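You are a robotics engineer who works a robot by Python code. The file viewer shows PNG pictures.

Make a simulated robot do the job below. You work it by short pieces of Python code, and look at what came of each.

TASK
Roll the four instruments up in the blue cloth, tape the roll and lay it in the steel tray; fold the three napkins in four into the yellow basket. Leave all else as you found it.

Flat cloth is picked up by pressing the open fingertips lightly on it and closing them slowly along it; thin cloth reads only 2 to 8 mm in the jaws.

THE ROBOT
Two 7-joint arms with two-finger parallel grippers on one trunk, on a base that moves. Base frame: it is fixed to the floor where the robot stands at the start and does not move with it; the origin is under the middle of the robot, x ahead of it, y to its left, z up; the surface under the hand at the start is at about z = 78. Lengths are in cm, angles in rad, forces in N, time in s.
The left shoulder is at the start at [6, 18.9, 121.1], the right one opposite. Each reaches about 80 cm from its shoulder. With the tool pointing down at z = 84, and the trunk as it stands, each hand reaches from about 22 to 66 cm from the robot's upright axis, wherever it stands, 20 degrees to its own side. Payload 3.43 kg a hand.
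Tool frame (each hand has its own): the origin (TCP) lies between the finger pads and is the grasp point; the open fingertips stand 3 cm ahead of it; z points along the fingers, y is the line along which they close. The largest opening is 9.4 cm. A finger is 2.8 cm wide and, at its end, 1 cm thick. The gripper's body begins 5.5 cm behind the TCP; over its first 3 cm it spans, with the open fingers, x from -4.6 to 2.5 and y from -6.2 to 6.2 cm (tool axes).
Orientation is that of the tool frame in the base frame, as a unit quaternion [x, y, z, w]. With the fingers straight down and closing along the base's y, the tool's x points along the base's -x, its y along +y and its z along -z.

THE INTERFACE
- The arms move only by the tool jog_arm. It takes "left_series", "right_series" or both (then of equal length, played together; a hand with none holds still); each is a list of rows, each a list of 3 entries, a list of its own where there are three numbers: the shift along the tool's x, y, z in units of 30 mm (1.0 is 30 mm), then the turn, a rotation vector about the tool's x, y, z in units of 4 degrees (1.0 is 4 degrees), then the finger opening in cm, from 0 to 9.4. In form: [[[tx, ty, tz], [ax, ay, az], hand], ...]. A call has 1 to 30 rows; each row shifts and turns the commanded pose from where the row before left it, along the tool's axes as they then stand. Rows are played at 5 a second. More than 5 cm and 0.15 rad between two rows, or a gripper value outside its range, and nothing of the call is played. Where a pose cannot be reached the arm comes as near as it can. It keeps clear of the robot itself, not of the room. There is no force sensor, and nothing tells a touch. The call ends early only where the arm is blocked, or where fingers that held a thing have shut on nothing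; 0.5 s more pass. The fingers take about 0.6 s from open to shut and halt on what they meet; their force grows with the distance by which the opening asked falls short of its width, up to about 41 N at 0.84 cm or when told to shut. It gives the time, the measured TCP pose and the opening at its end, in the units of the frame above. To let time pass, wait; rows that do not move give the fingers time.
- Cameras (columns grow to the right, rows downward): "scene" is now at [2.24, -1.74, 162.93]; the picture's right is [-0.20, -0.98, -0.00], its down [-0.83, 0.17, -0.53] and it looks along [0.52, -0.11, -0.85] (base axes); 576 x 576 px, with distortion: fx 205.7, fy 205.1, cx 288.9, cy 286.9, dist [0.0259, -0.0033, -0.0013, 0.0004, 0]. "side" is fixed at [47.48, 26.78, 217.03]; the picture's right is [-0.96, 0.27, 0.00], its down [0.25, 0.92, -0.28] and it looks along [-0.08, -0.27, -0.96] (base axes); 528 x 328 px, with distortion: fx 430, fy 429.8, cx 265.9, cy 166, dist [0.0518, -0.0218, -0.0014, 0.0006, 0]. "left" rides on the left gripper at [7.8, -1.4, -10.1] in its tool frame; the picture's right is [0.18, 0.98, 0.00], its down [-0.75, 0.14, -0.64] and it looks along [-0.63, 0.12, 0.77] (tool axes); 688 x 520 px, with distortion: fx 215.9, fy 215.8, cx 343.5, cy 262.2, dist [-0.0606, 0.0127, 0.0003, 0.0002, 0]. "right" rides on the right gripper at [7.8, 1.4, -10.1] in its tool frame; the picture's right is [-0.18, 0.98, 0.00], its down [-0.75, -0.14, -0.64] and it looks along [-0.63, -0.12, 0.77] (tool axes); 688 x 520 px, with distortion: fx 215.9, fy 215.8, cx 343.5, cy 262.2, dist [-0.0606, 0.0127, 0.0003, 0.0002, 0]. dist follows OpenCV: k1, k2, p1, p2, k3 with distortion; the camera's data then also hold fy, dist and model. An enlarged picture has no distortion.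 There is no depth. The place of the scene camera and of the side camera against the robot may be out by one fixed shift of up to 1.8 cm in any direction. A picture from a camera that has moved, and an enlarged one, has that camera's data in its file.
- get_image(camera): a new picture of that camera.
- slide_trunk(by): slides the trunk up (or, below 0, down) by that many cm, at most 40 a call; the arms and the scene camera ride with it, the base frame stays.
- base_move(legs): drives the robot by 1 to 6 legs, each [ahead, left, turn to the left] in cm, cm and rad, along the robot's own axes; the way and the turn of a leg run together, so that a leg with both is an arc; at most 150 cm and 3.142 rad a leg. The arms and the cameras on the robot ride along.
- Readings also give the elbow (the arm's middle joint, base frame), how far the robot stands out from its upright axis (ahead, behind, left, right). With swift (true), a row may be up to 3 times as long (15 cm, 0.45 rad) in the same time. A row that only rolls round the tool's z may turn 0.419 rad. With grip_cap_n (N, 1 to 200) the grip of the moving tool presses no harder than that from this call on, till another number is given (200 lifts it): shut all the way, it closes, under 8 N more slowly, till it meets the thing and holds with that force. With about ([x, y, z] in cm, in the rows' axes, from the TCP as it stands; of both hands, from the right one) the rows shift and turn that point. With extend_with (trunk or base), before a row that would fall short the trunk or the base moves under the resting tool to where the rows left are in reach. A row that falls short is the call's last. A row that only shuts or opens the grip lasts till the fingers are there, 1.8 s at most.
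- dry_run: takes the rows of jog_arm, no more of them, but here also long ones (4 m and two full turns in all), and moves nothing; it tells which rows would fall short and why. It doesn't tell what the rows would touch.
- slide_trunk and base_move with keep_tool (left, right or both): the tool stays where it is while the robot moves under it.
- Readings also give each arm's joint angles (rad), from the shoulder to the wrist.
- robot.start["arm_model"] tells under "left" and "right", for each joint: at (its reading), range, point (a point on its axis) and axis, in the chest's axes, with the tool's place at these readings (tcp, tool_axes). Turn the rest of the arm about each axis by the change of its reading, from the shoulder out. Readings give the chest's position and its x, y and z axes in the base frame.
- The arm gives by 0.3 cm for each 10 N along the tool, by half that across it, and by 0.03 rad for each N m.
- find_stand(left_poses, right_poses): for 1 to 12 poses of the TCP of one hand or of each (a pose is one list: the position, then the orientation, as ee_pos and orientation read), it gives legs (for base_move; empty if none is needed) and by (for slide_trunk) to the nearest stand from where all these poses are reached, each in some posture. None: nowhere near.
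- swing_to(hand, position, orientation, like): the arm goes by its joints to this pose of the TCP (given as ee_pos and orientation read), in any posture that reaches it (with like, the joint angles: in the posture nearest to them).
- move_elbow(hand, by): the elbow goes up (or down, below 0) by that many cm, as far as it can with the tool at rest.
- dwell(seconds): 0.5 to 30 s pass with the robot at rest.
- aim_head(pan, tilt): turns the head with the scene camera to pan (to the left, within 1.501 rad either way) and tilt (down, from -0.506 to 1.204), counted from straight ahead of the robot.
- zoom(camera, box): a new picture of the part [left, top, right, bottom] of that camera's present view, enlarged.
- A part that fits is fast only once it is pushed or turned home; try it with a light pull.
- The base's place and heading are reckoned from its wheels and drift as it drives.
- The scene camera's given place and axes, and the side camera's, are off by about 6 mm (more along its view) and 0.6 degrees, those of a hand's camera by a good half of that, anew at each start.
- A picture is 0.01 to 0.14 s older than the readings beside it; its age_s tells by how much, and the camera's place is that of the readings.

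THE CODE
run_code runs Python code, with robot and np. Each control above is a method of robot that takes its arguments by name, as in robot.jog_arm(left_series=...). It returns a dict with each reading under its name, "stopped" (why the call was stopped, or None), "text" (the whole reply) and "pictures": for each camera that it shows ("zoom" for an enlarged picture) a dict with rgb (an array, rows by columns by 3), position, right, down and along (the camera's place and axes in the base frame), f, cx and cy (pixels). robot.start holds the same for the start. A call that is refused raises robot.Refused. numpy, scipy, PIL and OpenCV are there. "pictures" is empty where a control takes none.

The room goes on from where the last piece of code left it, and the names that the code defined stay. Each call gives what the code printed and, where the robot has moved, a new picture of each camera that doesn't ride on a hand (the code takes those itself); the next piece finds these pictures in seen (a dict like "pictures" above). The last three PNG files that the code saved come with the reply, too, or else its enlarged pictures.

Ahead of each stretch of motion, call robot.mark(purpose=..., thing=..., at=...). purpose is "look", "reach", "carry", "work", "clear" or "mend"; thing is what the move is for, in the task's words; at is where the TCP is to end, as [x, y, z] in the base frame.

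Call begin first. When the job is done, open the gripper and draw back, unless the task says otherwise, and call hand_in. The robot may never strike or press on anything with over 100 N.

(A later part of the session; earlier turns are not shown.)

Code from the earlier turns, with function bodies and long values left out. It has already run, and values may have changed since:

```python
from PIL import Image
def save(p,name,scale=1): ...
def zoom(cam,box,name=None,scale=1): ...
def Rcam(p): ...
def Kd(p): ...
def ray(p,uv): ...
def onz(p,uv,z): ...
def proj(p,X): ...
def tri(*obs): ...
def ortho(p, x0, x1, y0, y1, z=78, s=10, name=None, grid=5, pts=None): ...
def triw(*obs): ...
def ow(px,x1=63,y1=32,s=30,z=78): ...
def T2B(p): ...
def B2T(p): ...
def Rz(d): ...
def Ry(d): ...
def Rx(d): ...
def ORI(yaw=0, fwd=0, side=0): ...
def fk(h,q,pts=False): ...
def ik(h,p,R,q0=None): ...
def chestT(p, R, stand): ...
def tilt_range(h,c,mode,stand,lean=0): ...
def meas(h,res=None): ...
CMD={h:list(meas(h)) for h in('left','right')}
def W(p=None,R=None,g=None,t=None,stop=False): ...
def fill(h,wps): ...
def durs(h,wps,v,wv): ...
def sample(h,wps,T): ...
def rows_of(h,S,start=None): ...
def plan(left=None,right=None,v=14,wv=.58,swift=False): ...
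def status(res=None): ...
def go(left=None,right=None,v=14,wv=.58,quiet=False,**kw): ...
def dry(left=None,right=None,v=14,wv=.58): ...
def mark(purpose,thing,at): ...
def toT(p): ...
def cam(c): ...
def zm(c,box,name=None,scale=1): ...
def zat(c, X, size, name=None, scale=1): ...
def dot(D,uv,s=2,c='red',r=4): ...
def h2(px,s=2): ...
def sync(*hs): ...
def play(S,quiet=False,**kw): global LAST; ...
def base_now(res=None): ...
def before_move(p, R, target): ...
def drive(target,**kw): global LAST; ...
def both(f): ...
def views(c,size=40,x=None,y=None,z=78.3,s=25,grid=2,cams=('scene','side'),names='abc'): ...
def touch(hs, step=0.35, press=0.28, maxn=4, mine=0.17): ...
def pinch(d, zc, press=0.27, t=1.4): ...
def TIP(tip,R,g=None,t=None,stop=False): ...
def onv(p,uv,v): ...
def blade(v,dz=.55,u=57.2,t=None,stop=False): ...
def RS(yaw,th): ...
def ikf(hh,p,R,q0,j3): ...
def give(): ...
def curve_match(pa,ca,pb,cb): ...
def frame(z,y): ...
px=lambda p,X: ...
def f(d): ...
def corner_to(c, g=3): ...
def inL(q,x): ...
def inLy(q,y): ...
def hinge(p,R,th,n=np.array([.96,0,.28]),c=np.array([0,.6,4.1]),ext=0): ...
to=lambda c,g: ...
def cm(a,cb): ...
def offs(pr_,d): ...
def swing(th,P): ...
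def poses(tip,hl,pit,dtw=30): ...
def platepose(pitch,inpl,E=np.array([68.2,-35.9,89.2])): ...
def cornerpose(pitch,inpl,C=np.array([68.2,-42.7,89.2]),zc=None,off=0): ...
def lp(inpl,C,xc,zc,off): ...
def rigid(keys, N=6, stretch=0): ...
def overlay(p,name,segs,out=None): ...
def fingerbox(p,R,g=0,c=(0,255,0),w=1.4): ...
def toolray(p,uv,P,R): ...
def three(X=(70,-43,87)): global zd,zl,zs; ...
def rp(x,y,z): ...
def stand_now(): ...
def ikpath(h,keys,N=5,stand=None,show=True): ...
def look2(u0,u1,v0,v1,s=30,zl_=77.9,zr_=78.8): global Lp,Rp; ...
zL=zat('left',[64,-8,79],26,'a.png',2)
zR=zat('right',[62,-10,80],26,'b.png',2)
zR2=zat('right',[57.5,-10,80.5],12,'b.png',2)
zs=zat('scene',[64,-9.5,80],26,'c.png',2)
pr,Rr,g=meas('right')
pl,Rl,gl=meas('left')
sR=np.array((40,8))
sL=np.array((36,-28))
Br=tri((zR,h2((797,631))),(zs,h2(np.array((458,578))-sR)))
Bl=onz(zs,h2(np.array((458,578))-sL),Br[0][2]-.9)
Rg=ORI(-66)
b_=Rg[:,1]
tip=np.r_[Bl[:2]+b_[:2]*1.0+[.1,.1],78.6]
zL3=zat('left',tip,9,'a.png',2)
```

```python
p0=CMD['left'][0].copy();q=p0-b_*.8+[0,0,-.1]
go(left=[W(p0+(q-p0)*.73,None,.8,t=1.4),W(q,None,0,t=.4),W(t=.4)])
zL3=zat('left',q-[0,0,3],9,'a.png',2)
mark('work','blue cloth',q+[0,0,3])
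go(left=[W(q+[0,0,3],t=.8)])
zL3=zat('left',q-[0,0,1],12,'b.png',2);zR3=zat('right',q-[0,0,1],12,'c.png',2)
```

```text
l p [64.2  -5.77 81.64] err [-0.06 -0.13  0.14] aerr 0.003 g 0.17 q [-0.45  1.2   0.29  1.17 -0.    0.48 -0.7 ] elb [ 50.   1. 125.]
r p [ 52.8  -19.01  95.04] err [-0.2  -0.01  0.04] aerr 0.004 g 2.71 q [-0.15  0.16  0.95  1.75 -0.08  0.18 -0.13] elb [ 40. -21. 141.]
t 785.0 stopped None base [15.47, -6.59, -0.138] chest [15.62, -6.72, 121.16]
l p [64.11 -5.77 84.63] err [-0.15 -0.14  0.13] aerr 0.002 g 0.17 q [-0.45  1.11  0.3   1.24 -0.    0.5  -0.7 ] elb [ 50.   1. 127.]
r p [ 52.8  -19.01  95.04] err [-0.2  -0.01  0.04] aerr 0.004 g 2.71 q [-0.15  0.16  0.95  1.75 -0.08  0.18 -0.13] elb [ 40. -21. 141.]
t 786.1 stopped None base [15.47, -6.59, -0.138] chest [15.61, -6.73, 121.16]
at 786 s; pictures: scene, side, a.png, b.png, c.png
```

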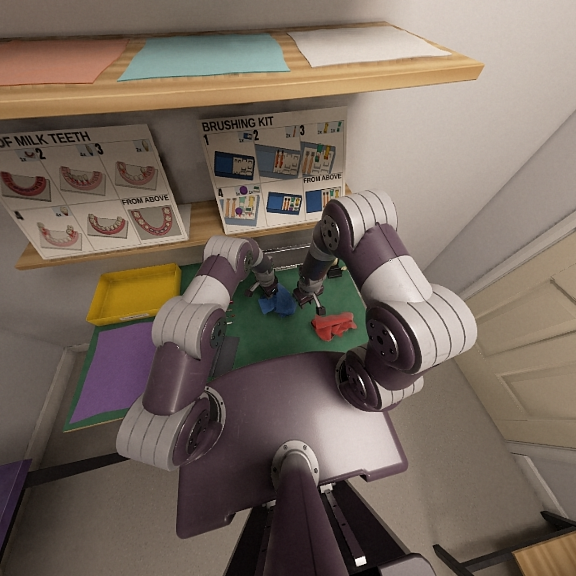

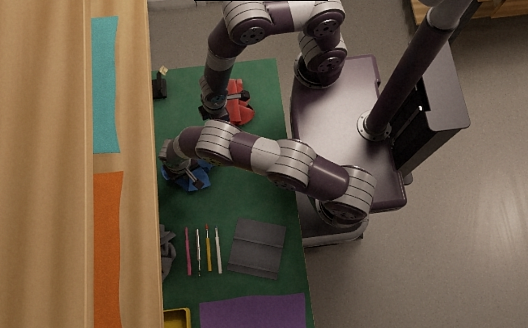

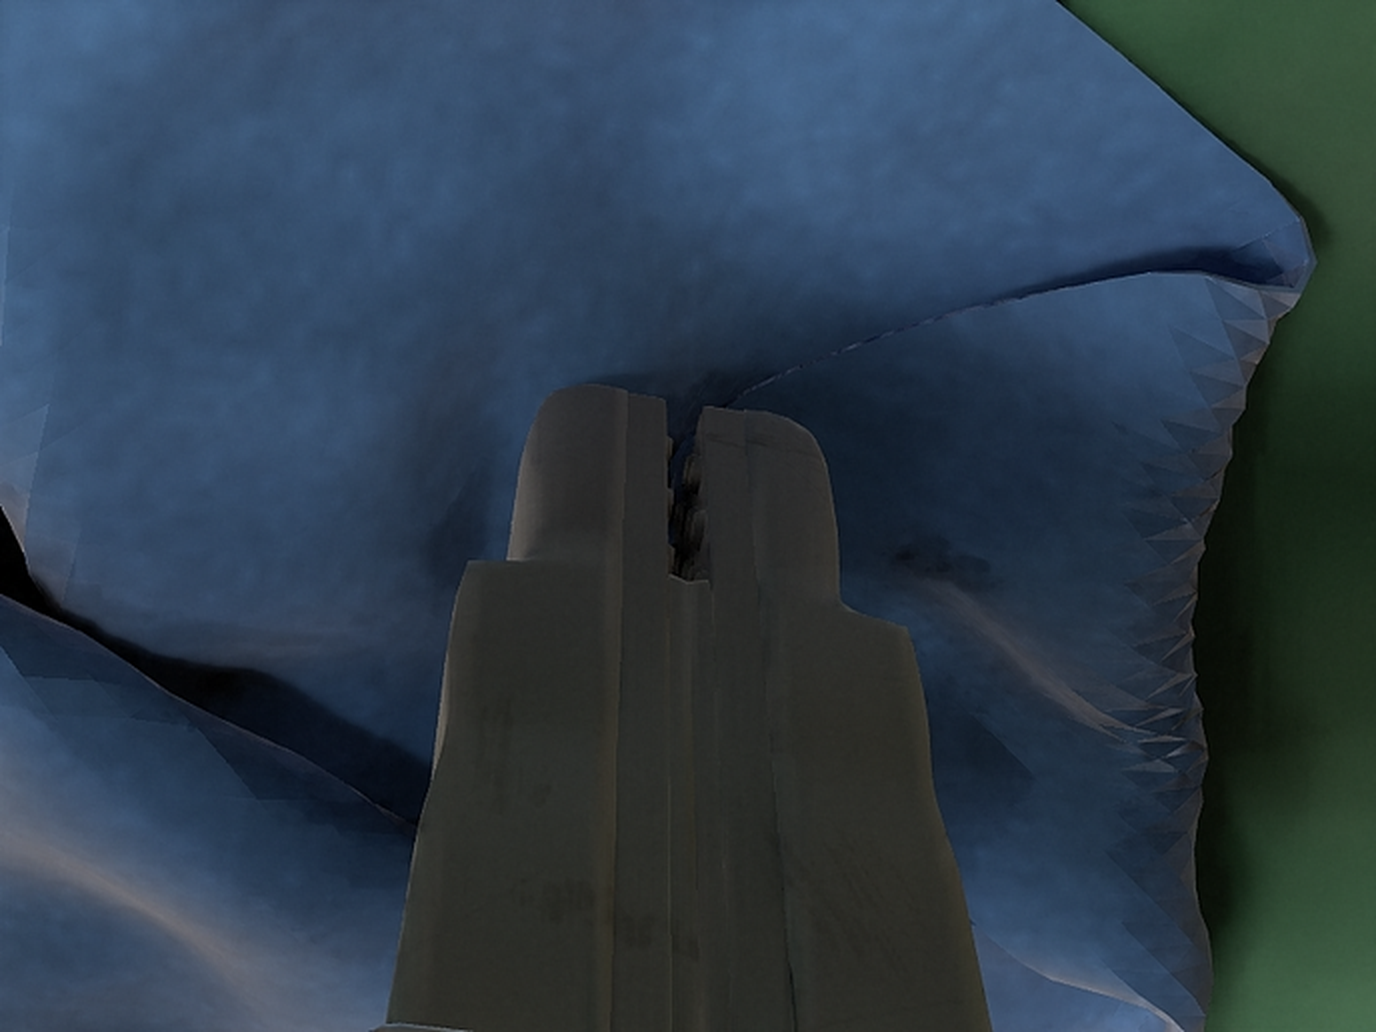

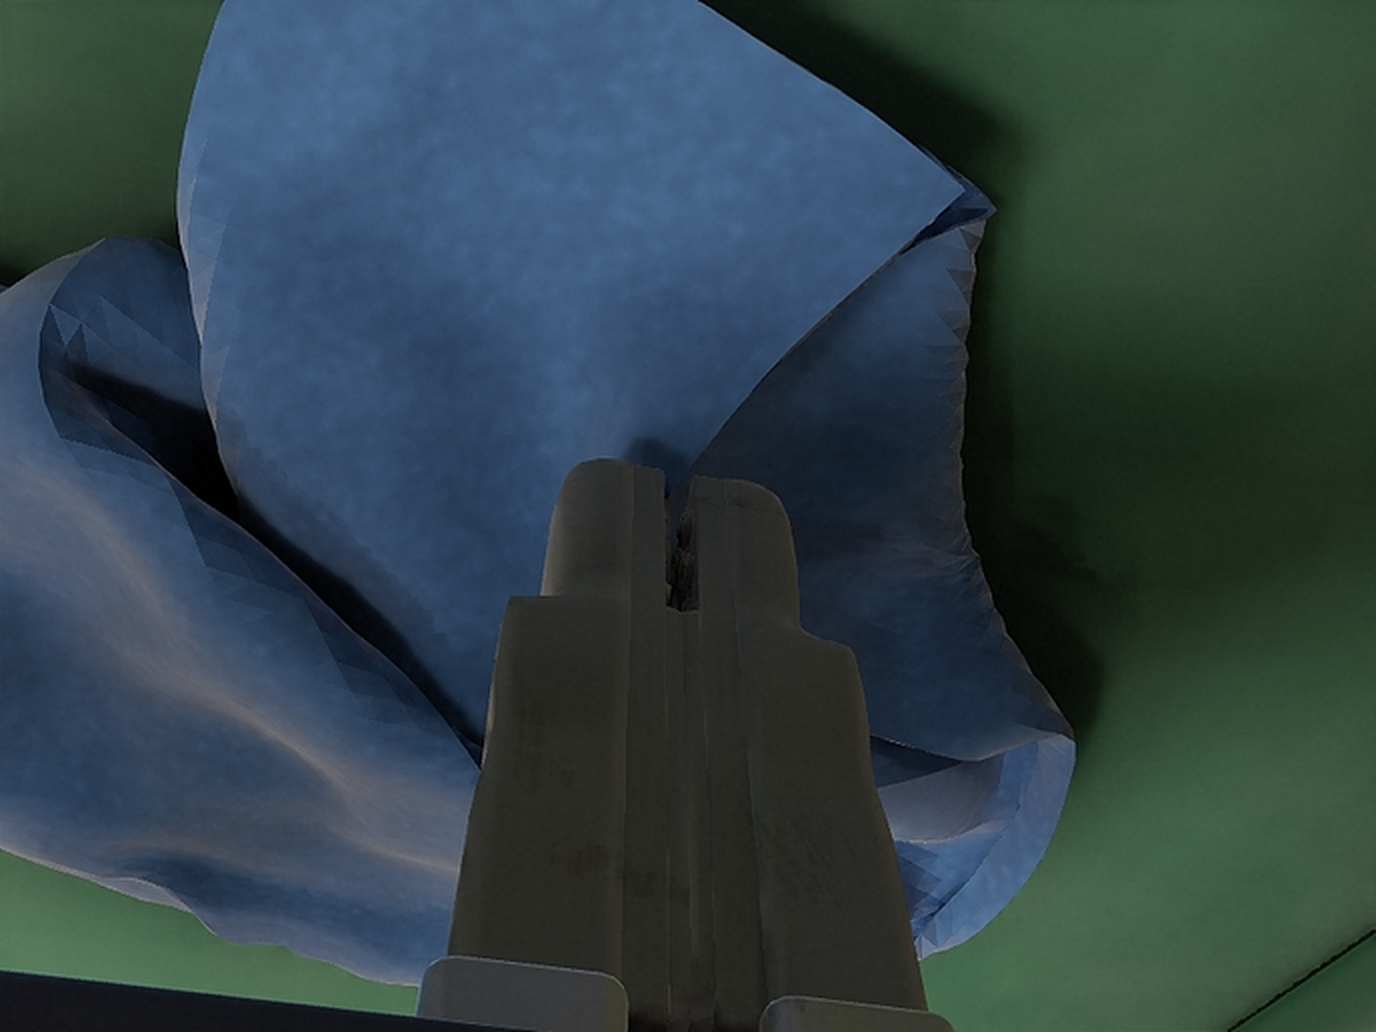

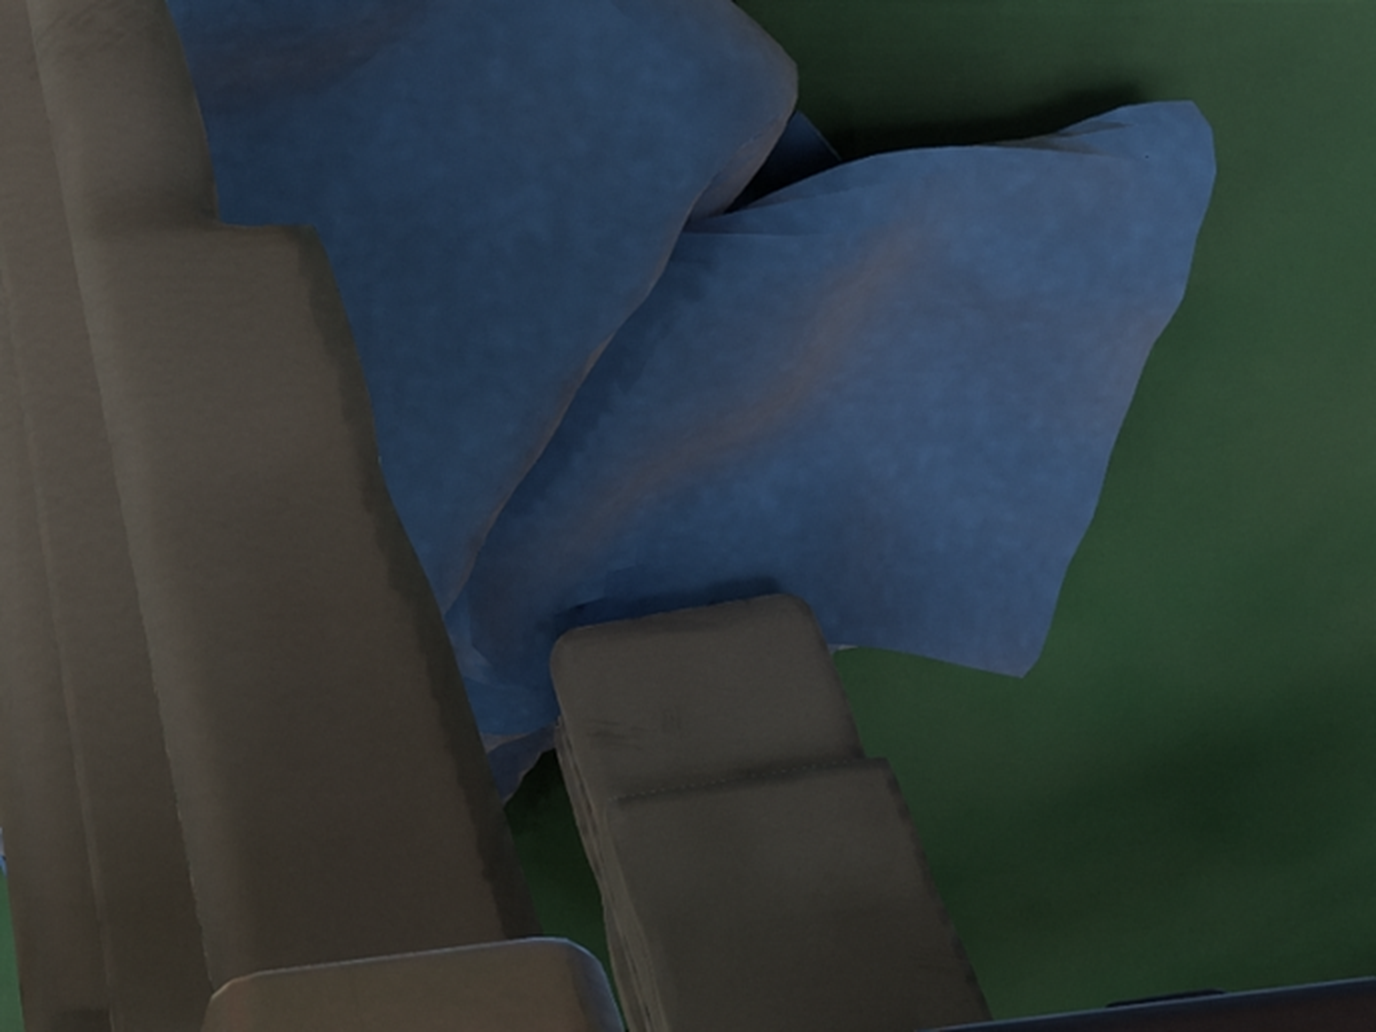

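```python
tp=np.array([57,-1,108.])
mark('work','blue cloth',tp)
Rh=ORI(-90,25)
wl=[W([63,-5,92],Rg),W(tp,Rh,stop=True)]
r_=dry(left=wl)
if 'every row' in r_['text']:
    go(left=wl)
    zs=zat('scene',[59,-3,92],40,'a.png',2);Rp=cam('right');Image.fromarray(Rp['rgb']).resize((1376,1040),Image.LANCZOS).save('b.png');zL3=zm('left',[250,150,440,340],'c.png',2)
```

```text
10 rows; every row is in reach
l p [ 56.73  -0.99 108.14] err [-0.27  0.01  0.14] aerr 0.004 g 0.17 q [-0.54  0.02  0.63  1.93 -0.89  0.28 -0.2 ] elb [ 33.   8. 148.]
r p [ 52.79 -18.96  95.06] err [-0.21  0.04  0.06] aerr 0.004 g 2.71 q [-0.15  0.17  0.95  1.75 -0.07  0.18 -0.13] elb [ 40. -21. 141.]
t 788.5 stopped None base [15.47, -6.59, -0.138] chest [15.51, -6.64, 121.16]
at 791 s; pictures: scene, side, a.png, b.png, c.png
```

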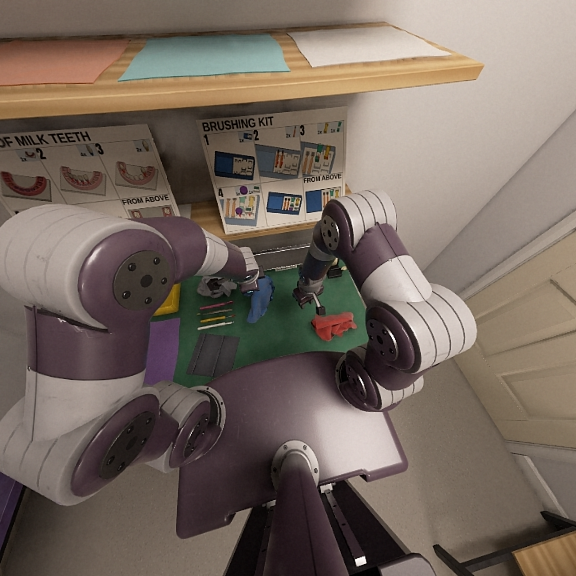

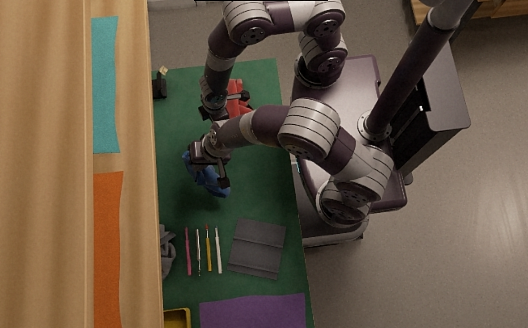

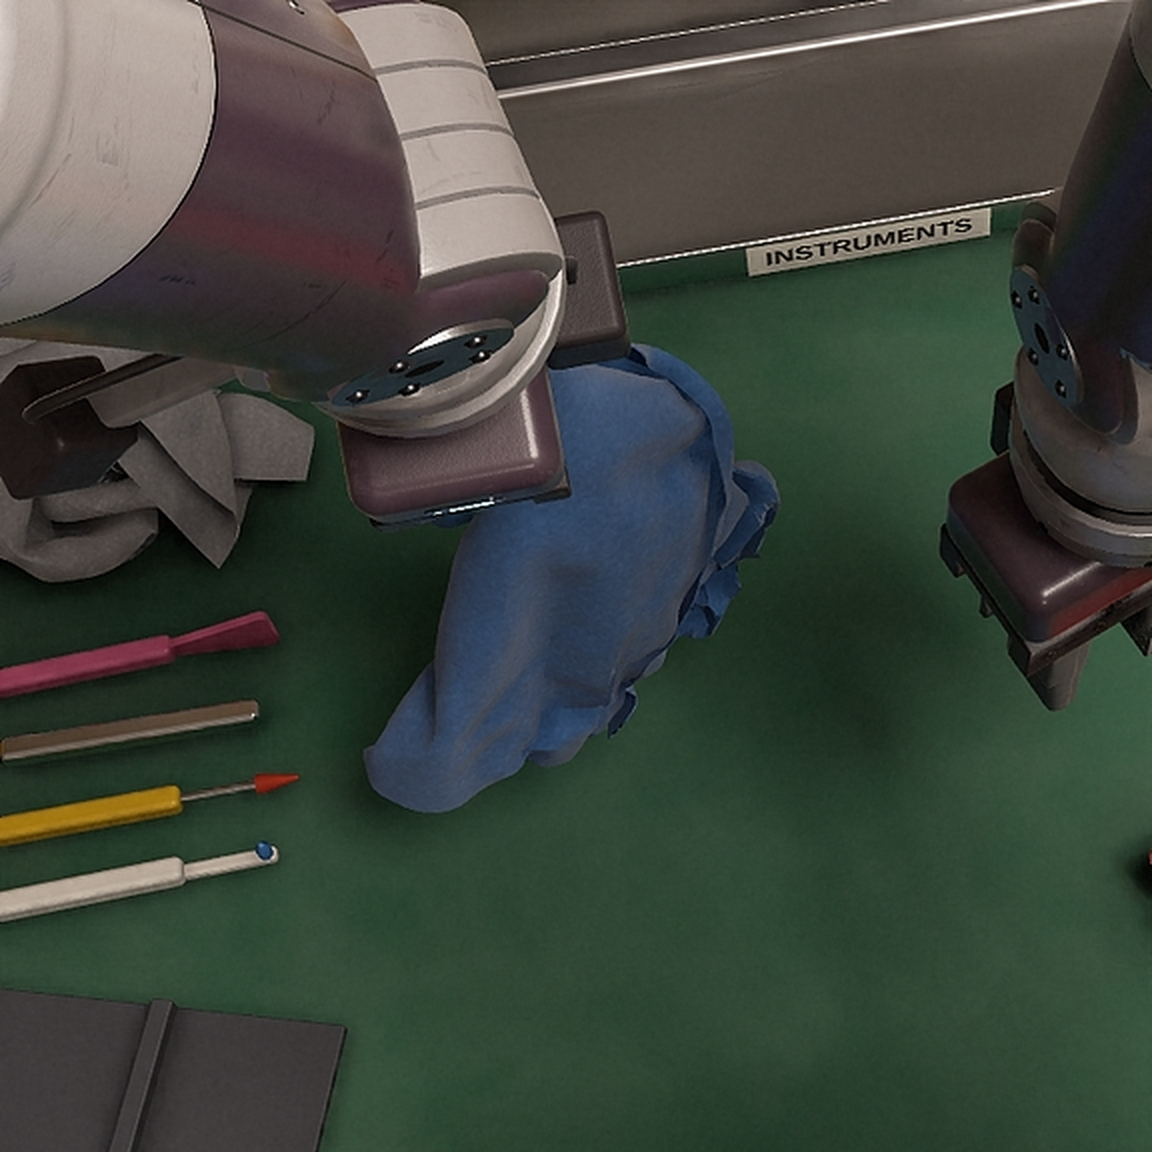

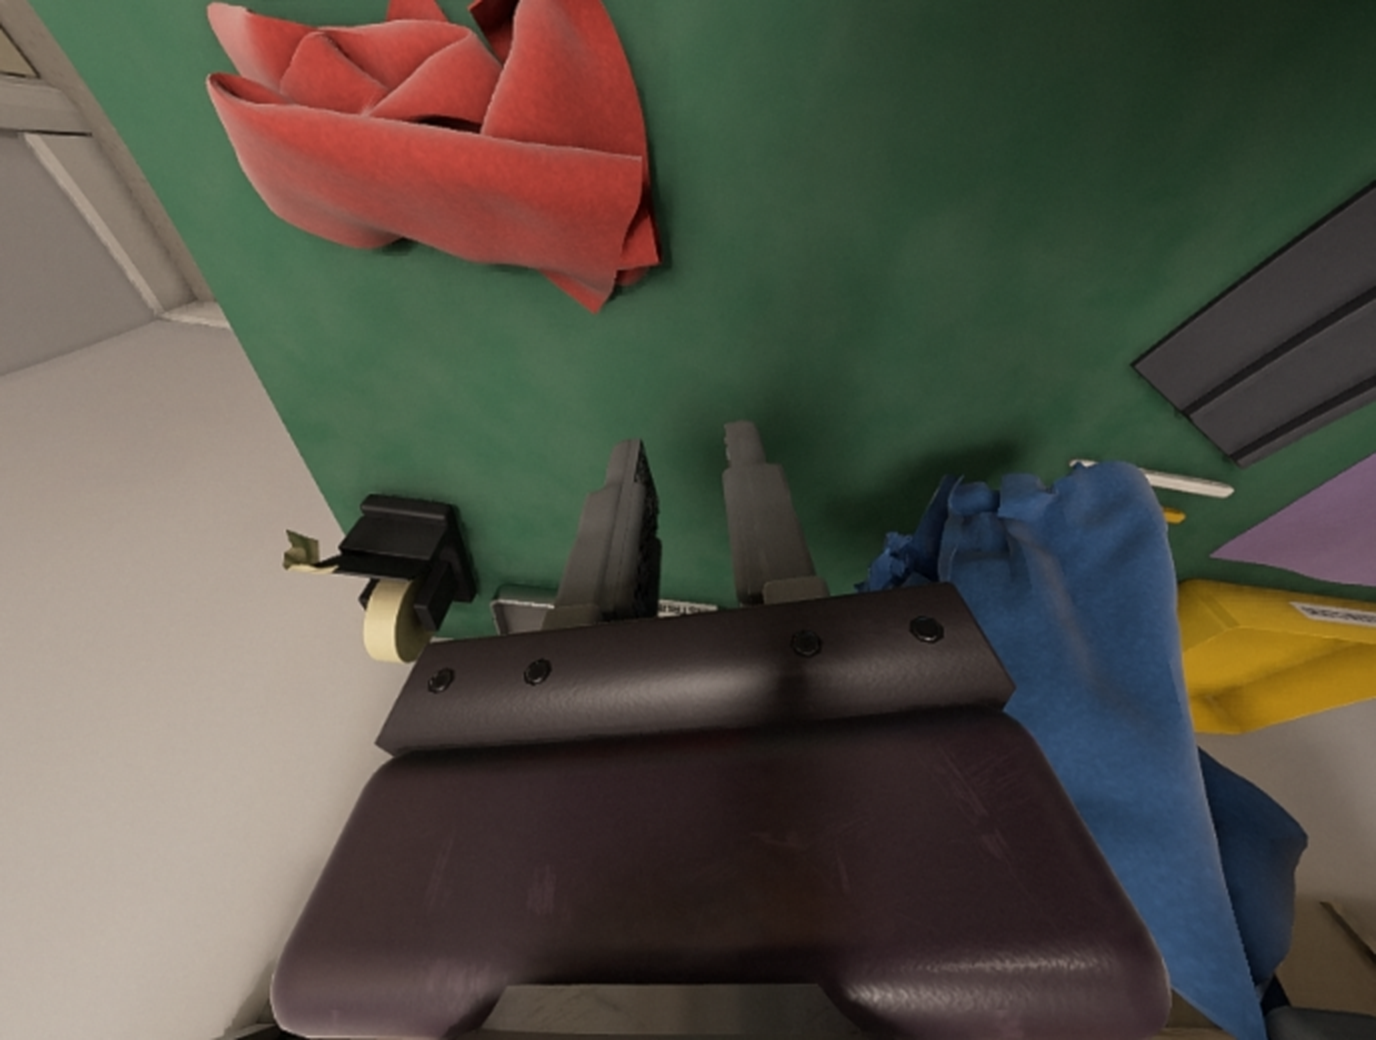

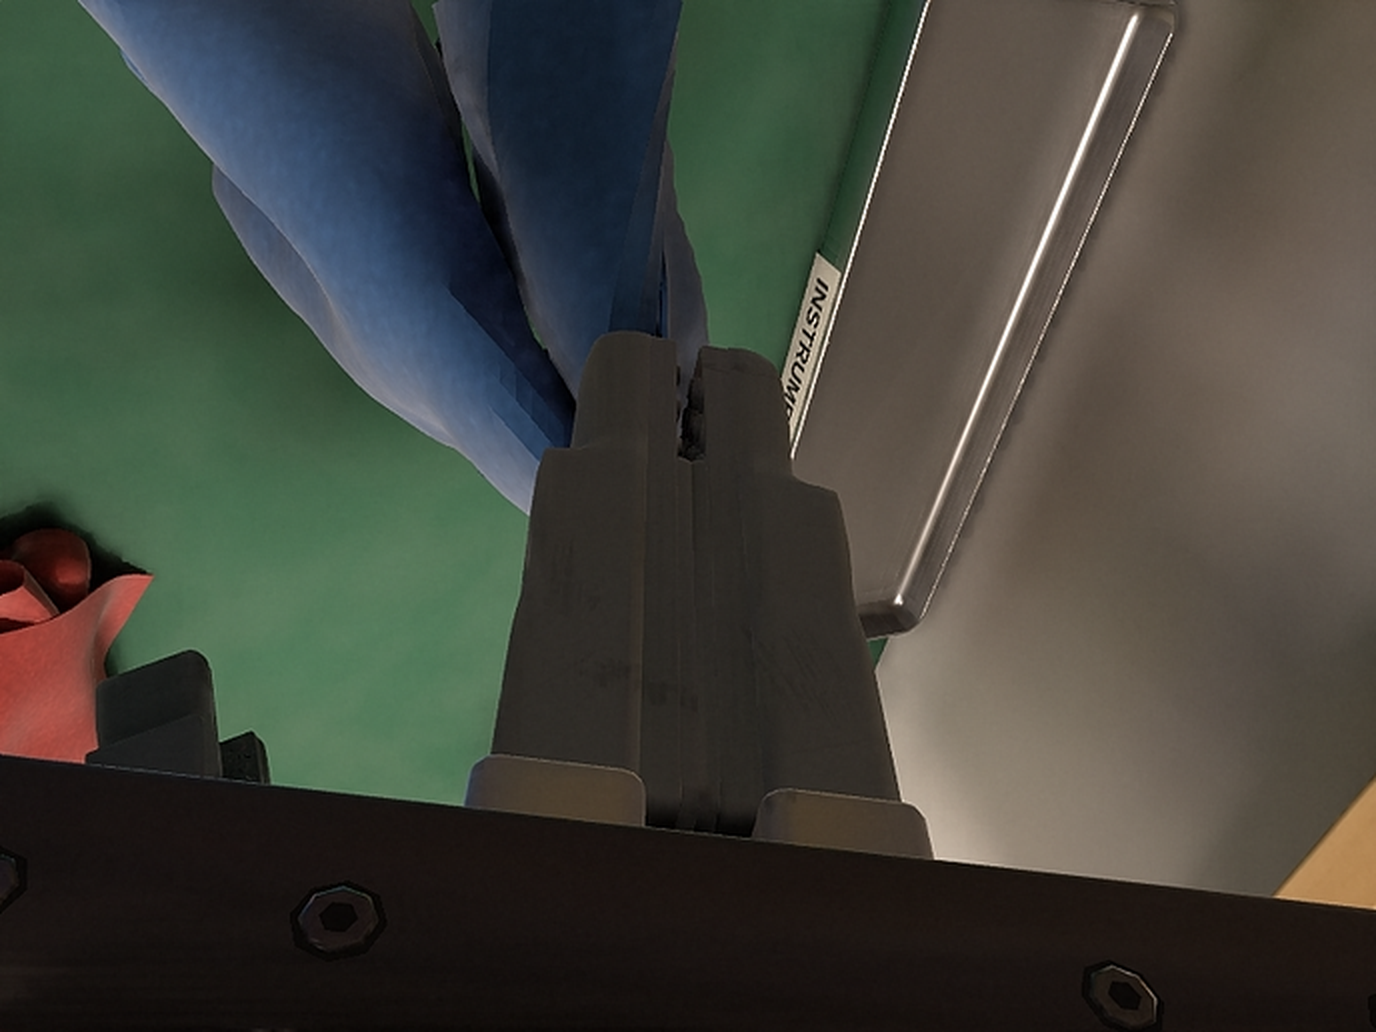

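```python
zs=zat('scene',[63,-5,86],22,'a.png',2);zR3=zm('right',[420,200,620,350],'b.png',2)
Lp=cam('left');Image.fromarray(Lp['rgb']).resize((1376,1040),Image.LANCZOS).save('c.png')
```

```text
at 794 s; pictures: a.png, b.png, c.png
```

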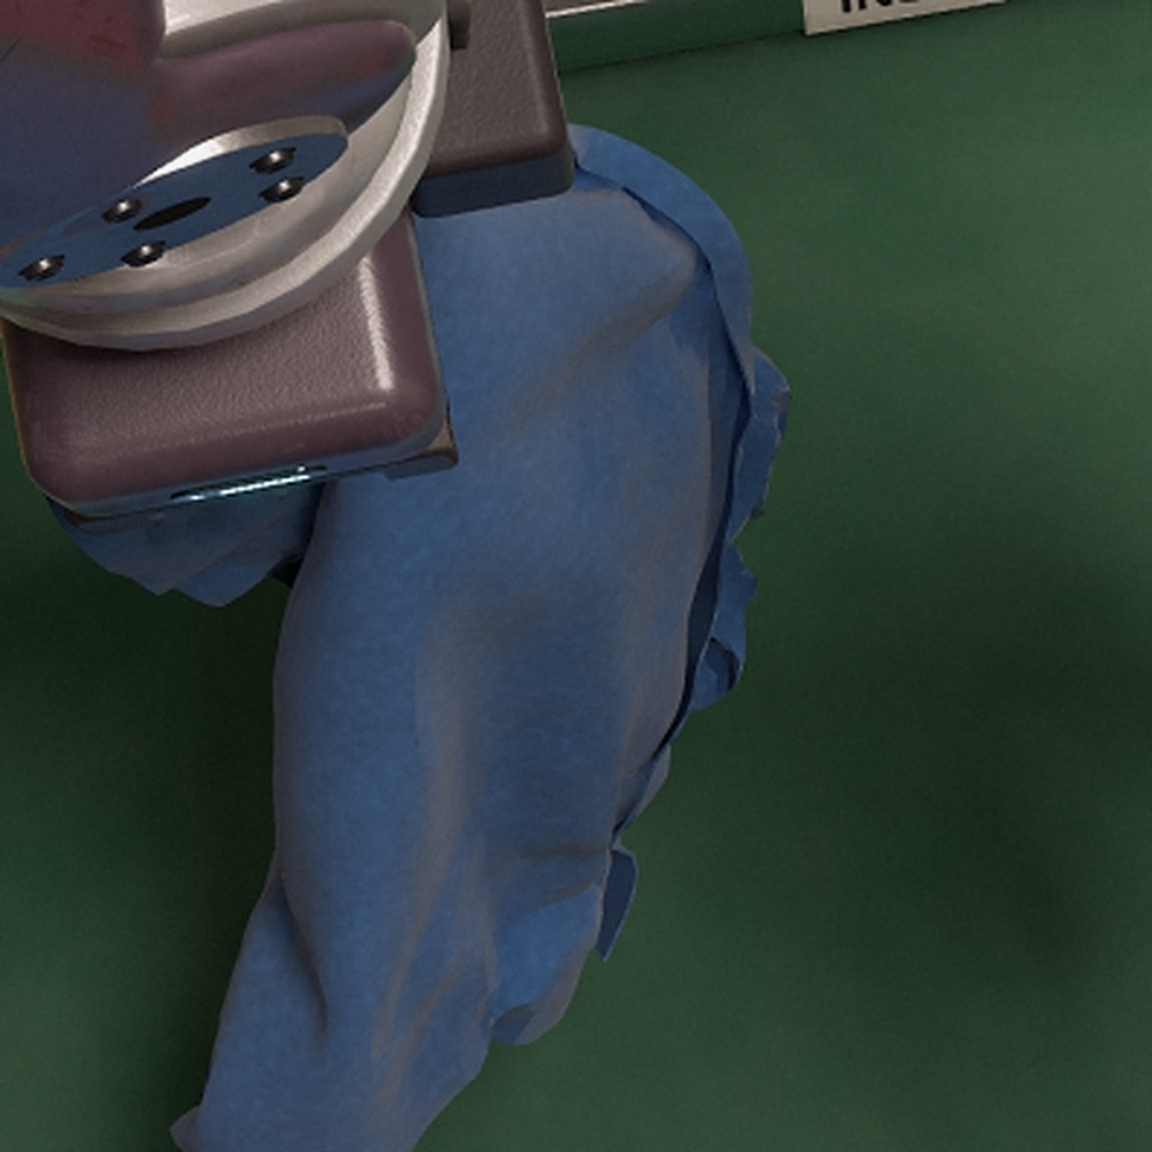

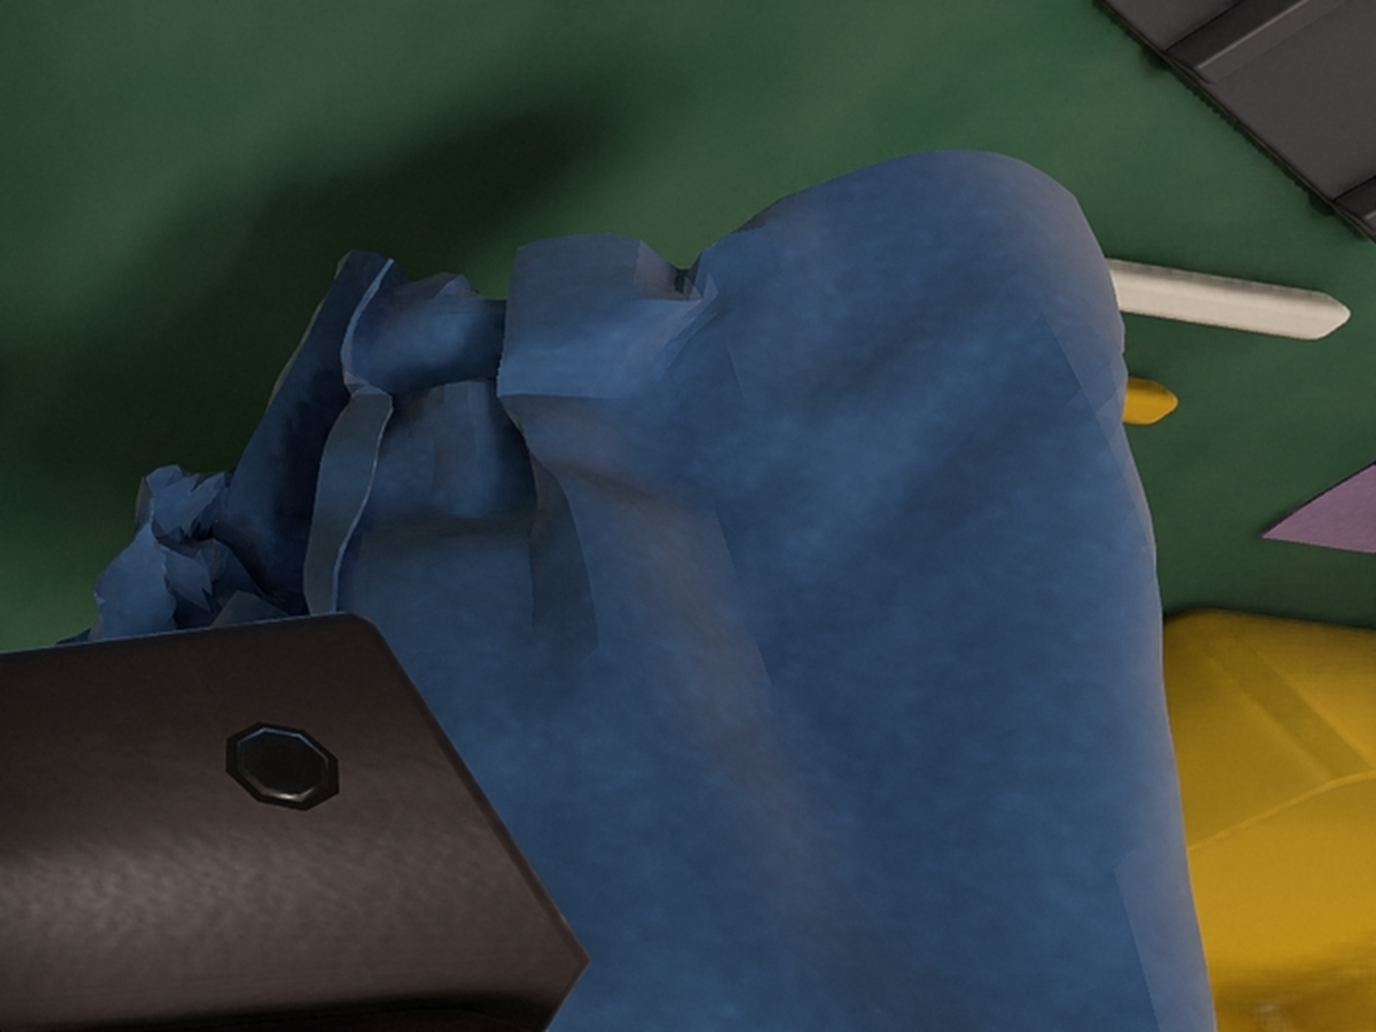

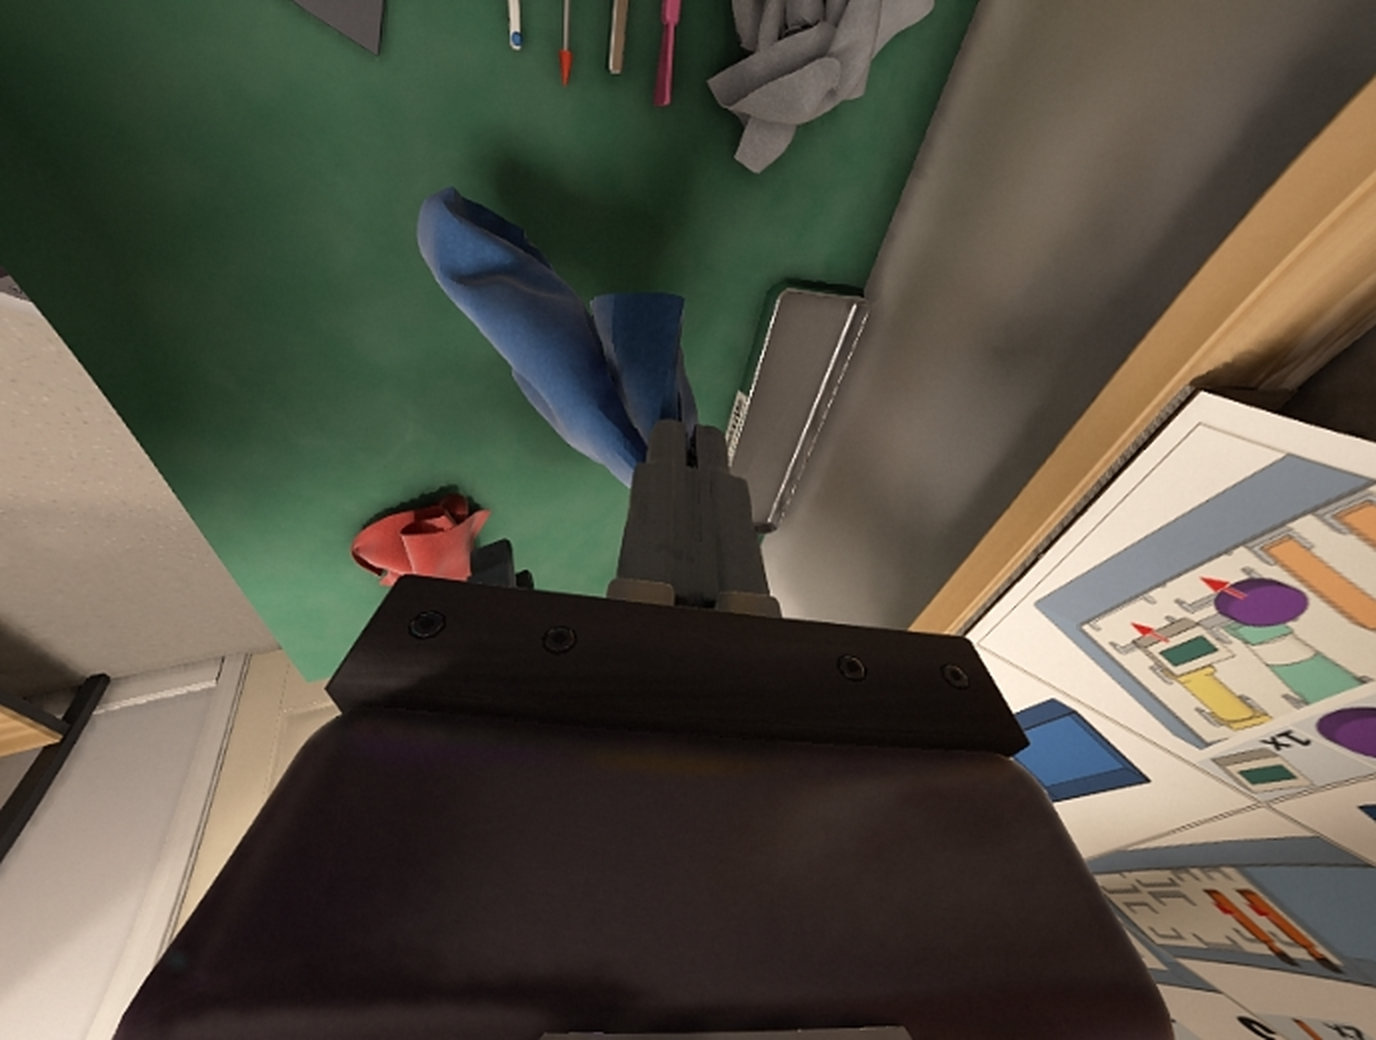

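```python
Rv=Rz(65)@ORI(90,55)
print(Rv.round(2))
pv=np.array([53,-21,94.])
ikpath('right',[(pv,Rv)],4)
Rv2=Rz(65)@ORI(180,55);ikpath('right',[(pv,Rv),(pv,Rv2)],4)
```

```text
[[ 0.91 -0.24  0.35]
 [-0.42 -0.52  0.74]
 [-0.   -0.82 -0.57]]
r [ 53.  -19.5  94.8] [-0.08  0.01  1.16  1.81 -0.26 -0.21 -0.54] 0.0
r [ 53.  -20.   94.5] [ 0.13 -0.    1.3   1.8  -0.67 -0.59 -0.9 ] 0.0
r [ 53.  -20.5  94.2] [ 0.38  0.14  1.33  1.66 -1.2  -0.82 -1.23] 0.0
r [ 53. -21.  94.] [ 0.5   0.34  1.26  1.45 -1.7  -0.97 -1.45] 0.0
r [ 53.  -19.5  94.8] [-0.08  0.01  1.16  1.81 -0.26 -0.21 -0.54] 0.0
r [ 53.  -20.   94.5] [ 0.13 -0.    1.3   1.8  -0.67 -0.59 -0.9 ] 0.0
r [ 53.  -20.5  94.2] [ 0.38  0.14  1.33  1.66 -1.2  -0.82 -1.23] 0.0
r [ 53. -21.  94.] [ 0.5   0.34  1.26  1.45 -1.7  -0.97 -1.45] 0.0
r [ 53. -21.  94.] [ 0.5   0.29  1.34  1.38 -1.73 -0.97 -1.8 ] 0.0
r [ 53. -21.  94.] [ 0.5   0.23  1.43  1.31 -1.75 -0.98 -2.15] 0.0
r [ 53. -21.  94.] [ 0.5   0.18  1.51  1.24 -1.78 -0.99 -2.5 ] 0.0
r [ 53. -21.  94.] [ 0.5   0.13  1.6   1.17 -1.8  -1.   -2.84] 0.0
at 794 s; pictures: none, as the robot has not moved
```

```python
mark('reach','blue cloth',pv)
w=[W(pv,Rv,3.5)]
r_=dry(right=w)
if 'every row' in r_['text']:
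    go(right=w)
    zR3=zat('right',[60,-2,94],27,'a.png',2);zs=zat('scene',[61,-3,88],26,'b.png',2);zd=zat('side',[60,-2,90],26,'c.png',2)
```

```text
21 rows; every row is in reach
l p [ 56.85  -1.08 108.09] err [-0.15 -0.08  0.09] aerr 0.003 g 0.17 q [-0.54  0.    0.67  1.9  -0.89  0.28 -0.21] elb [ 33.   8. 148.]
r p [ 52.76 -21.05  94.08] err [-0.24 -0.05  0.08] aerr 0.003 g 3.33 q [ 0.5   0.26  1.38  1.37 -1.72 -0.97 -1.42] elb [ 39. -33. 132.]
t 798.6 stopped None base [15.47, -6.59, -0.138] chest [15.53, -6.72, 121.53]
at 799 s; pictures: scene, side, a.png, b.png, c.png
```

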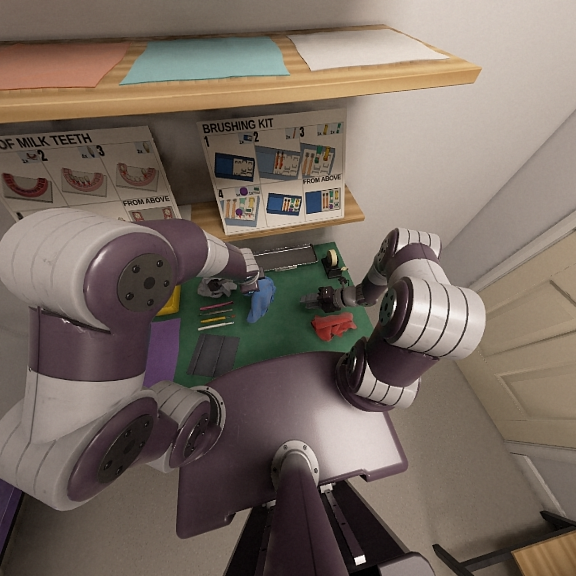

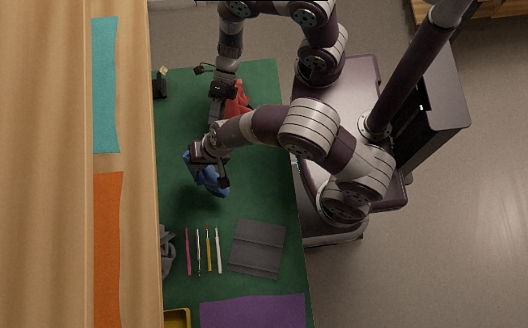

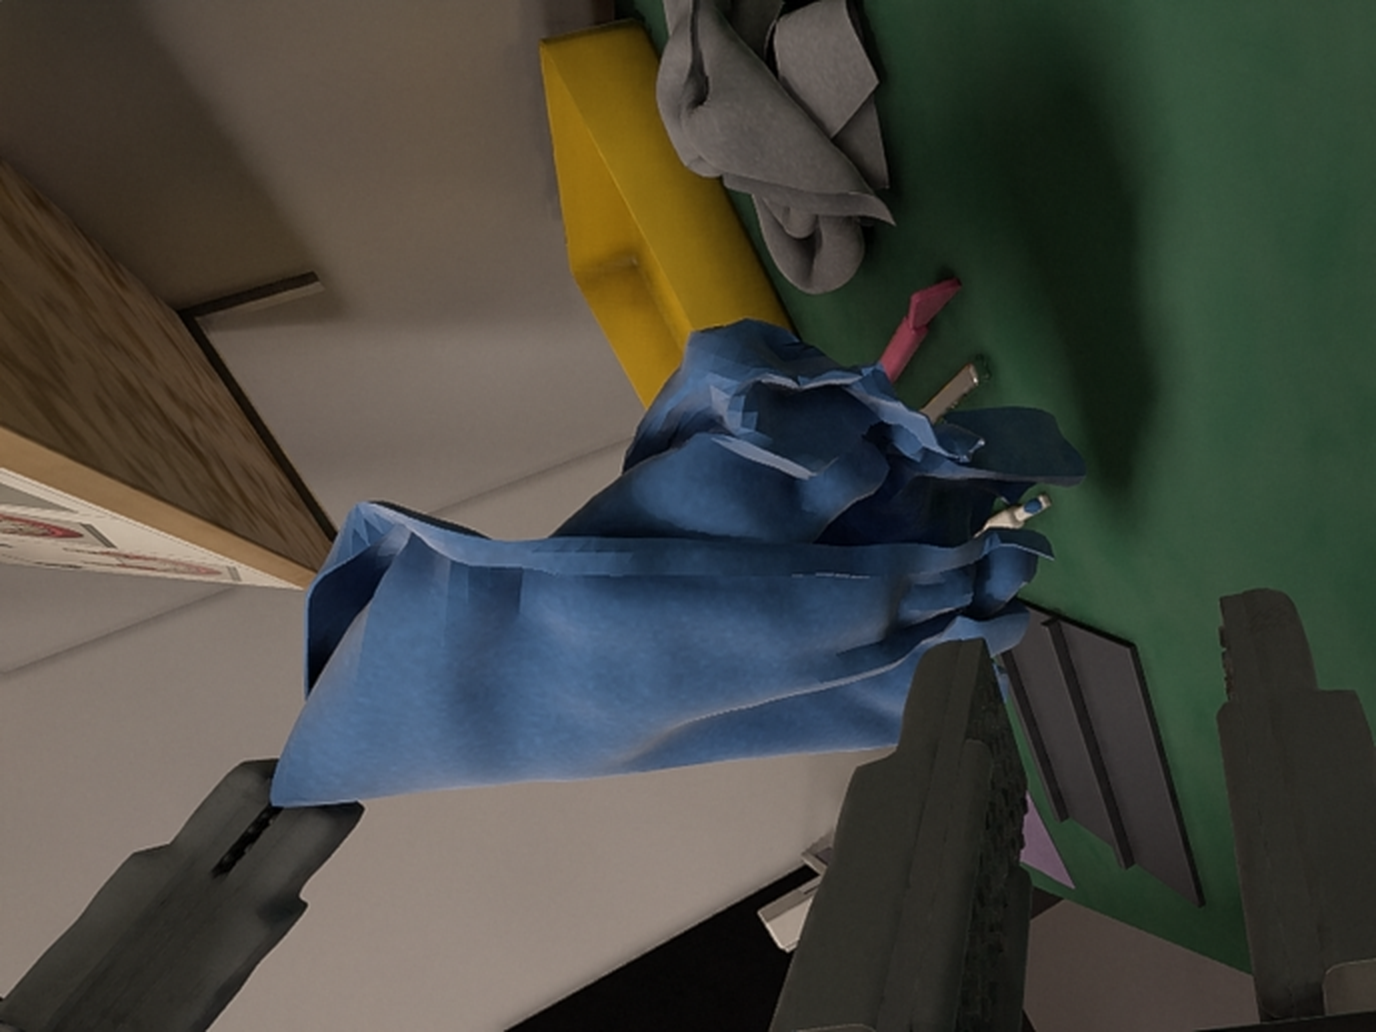

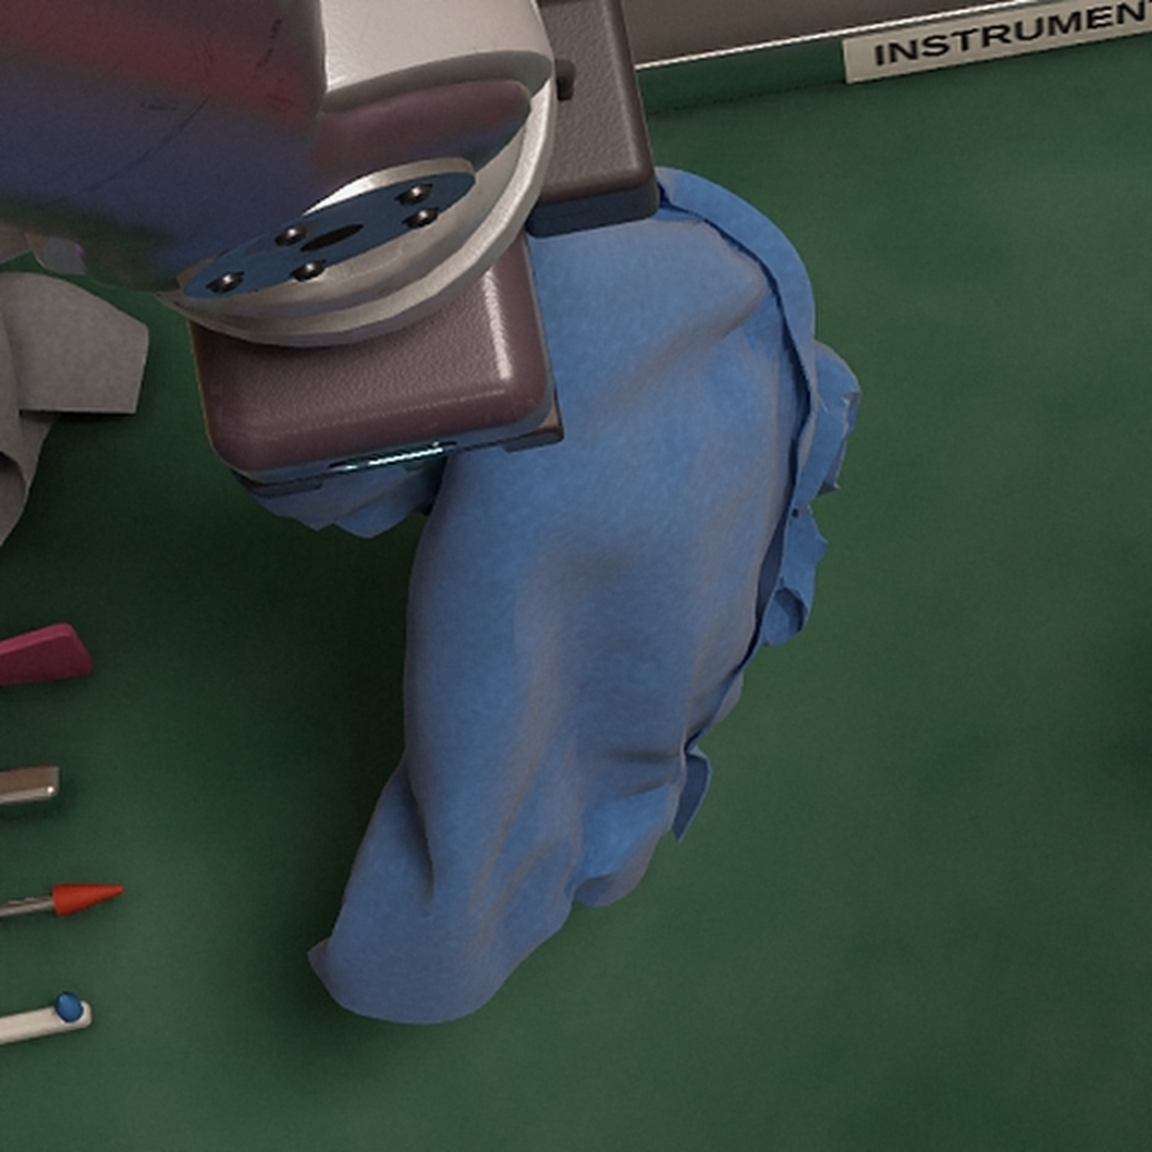

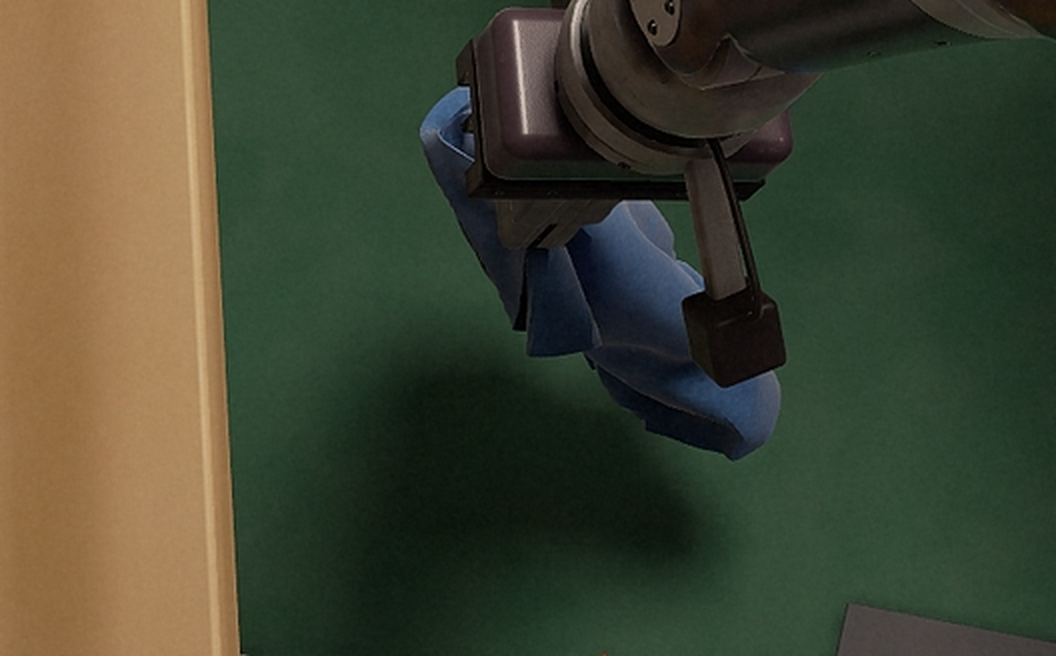

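```python
zR4=zat('right',[62,-2,88.5],14,'a.png',2)
def bright(name,out=None,gain=1.8,rot=0):
    a=np.asarray(Image.open(name).convert('RGB')).astype(float)/255
    I=Image.fromarray((np.clip(a*gain,0,1)**.8*255).astype(np.uint8))
    if rot: I=I.rotate(rot,expand=True)
    I.save(out or name)
bright('a.png','a.png',1.7)
zL4=zm('left',[195,80,365,230],'b.png',2);bright('b.png',gain=1.5)
zd=zat('side',[58,0,88],14,'c.png',2);bright('c.png',gain=1.8)
```

```text
at 799 s; pictures: a.png, b.png, c.png
```

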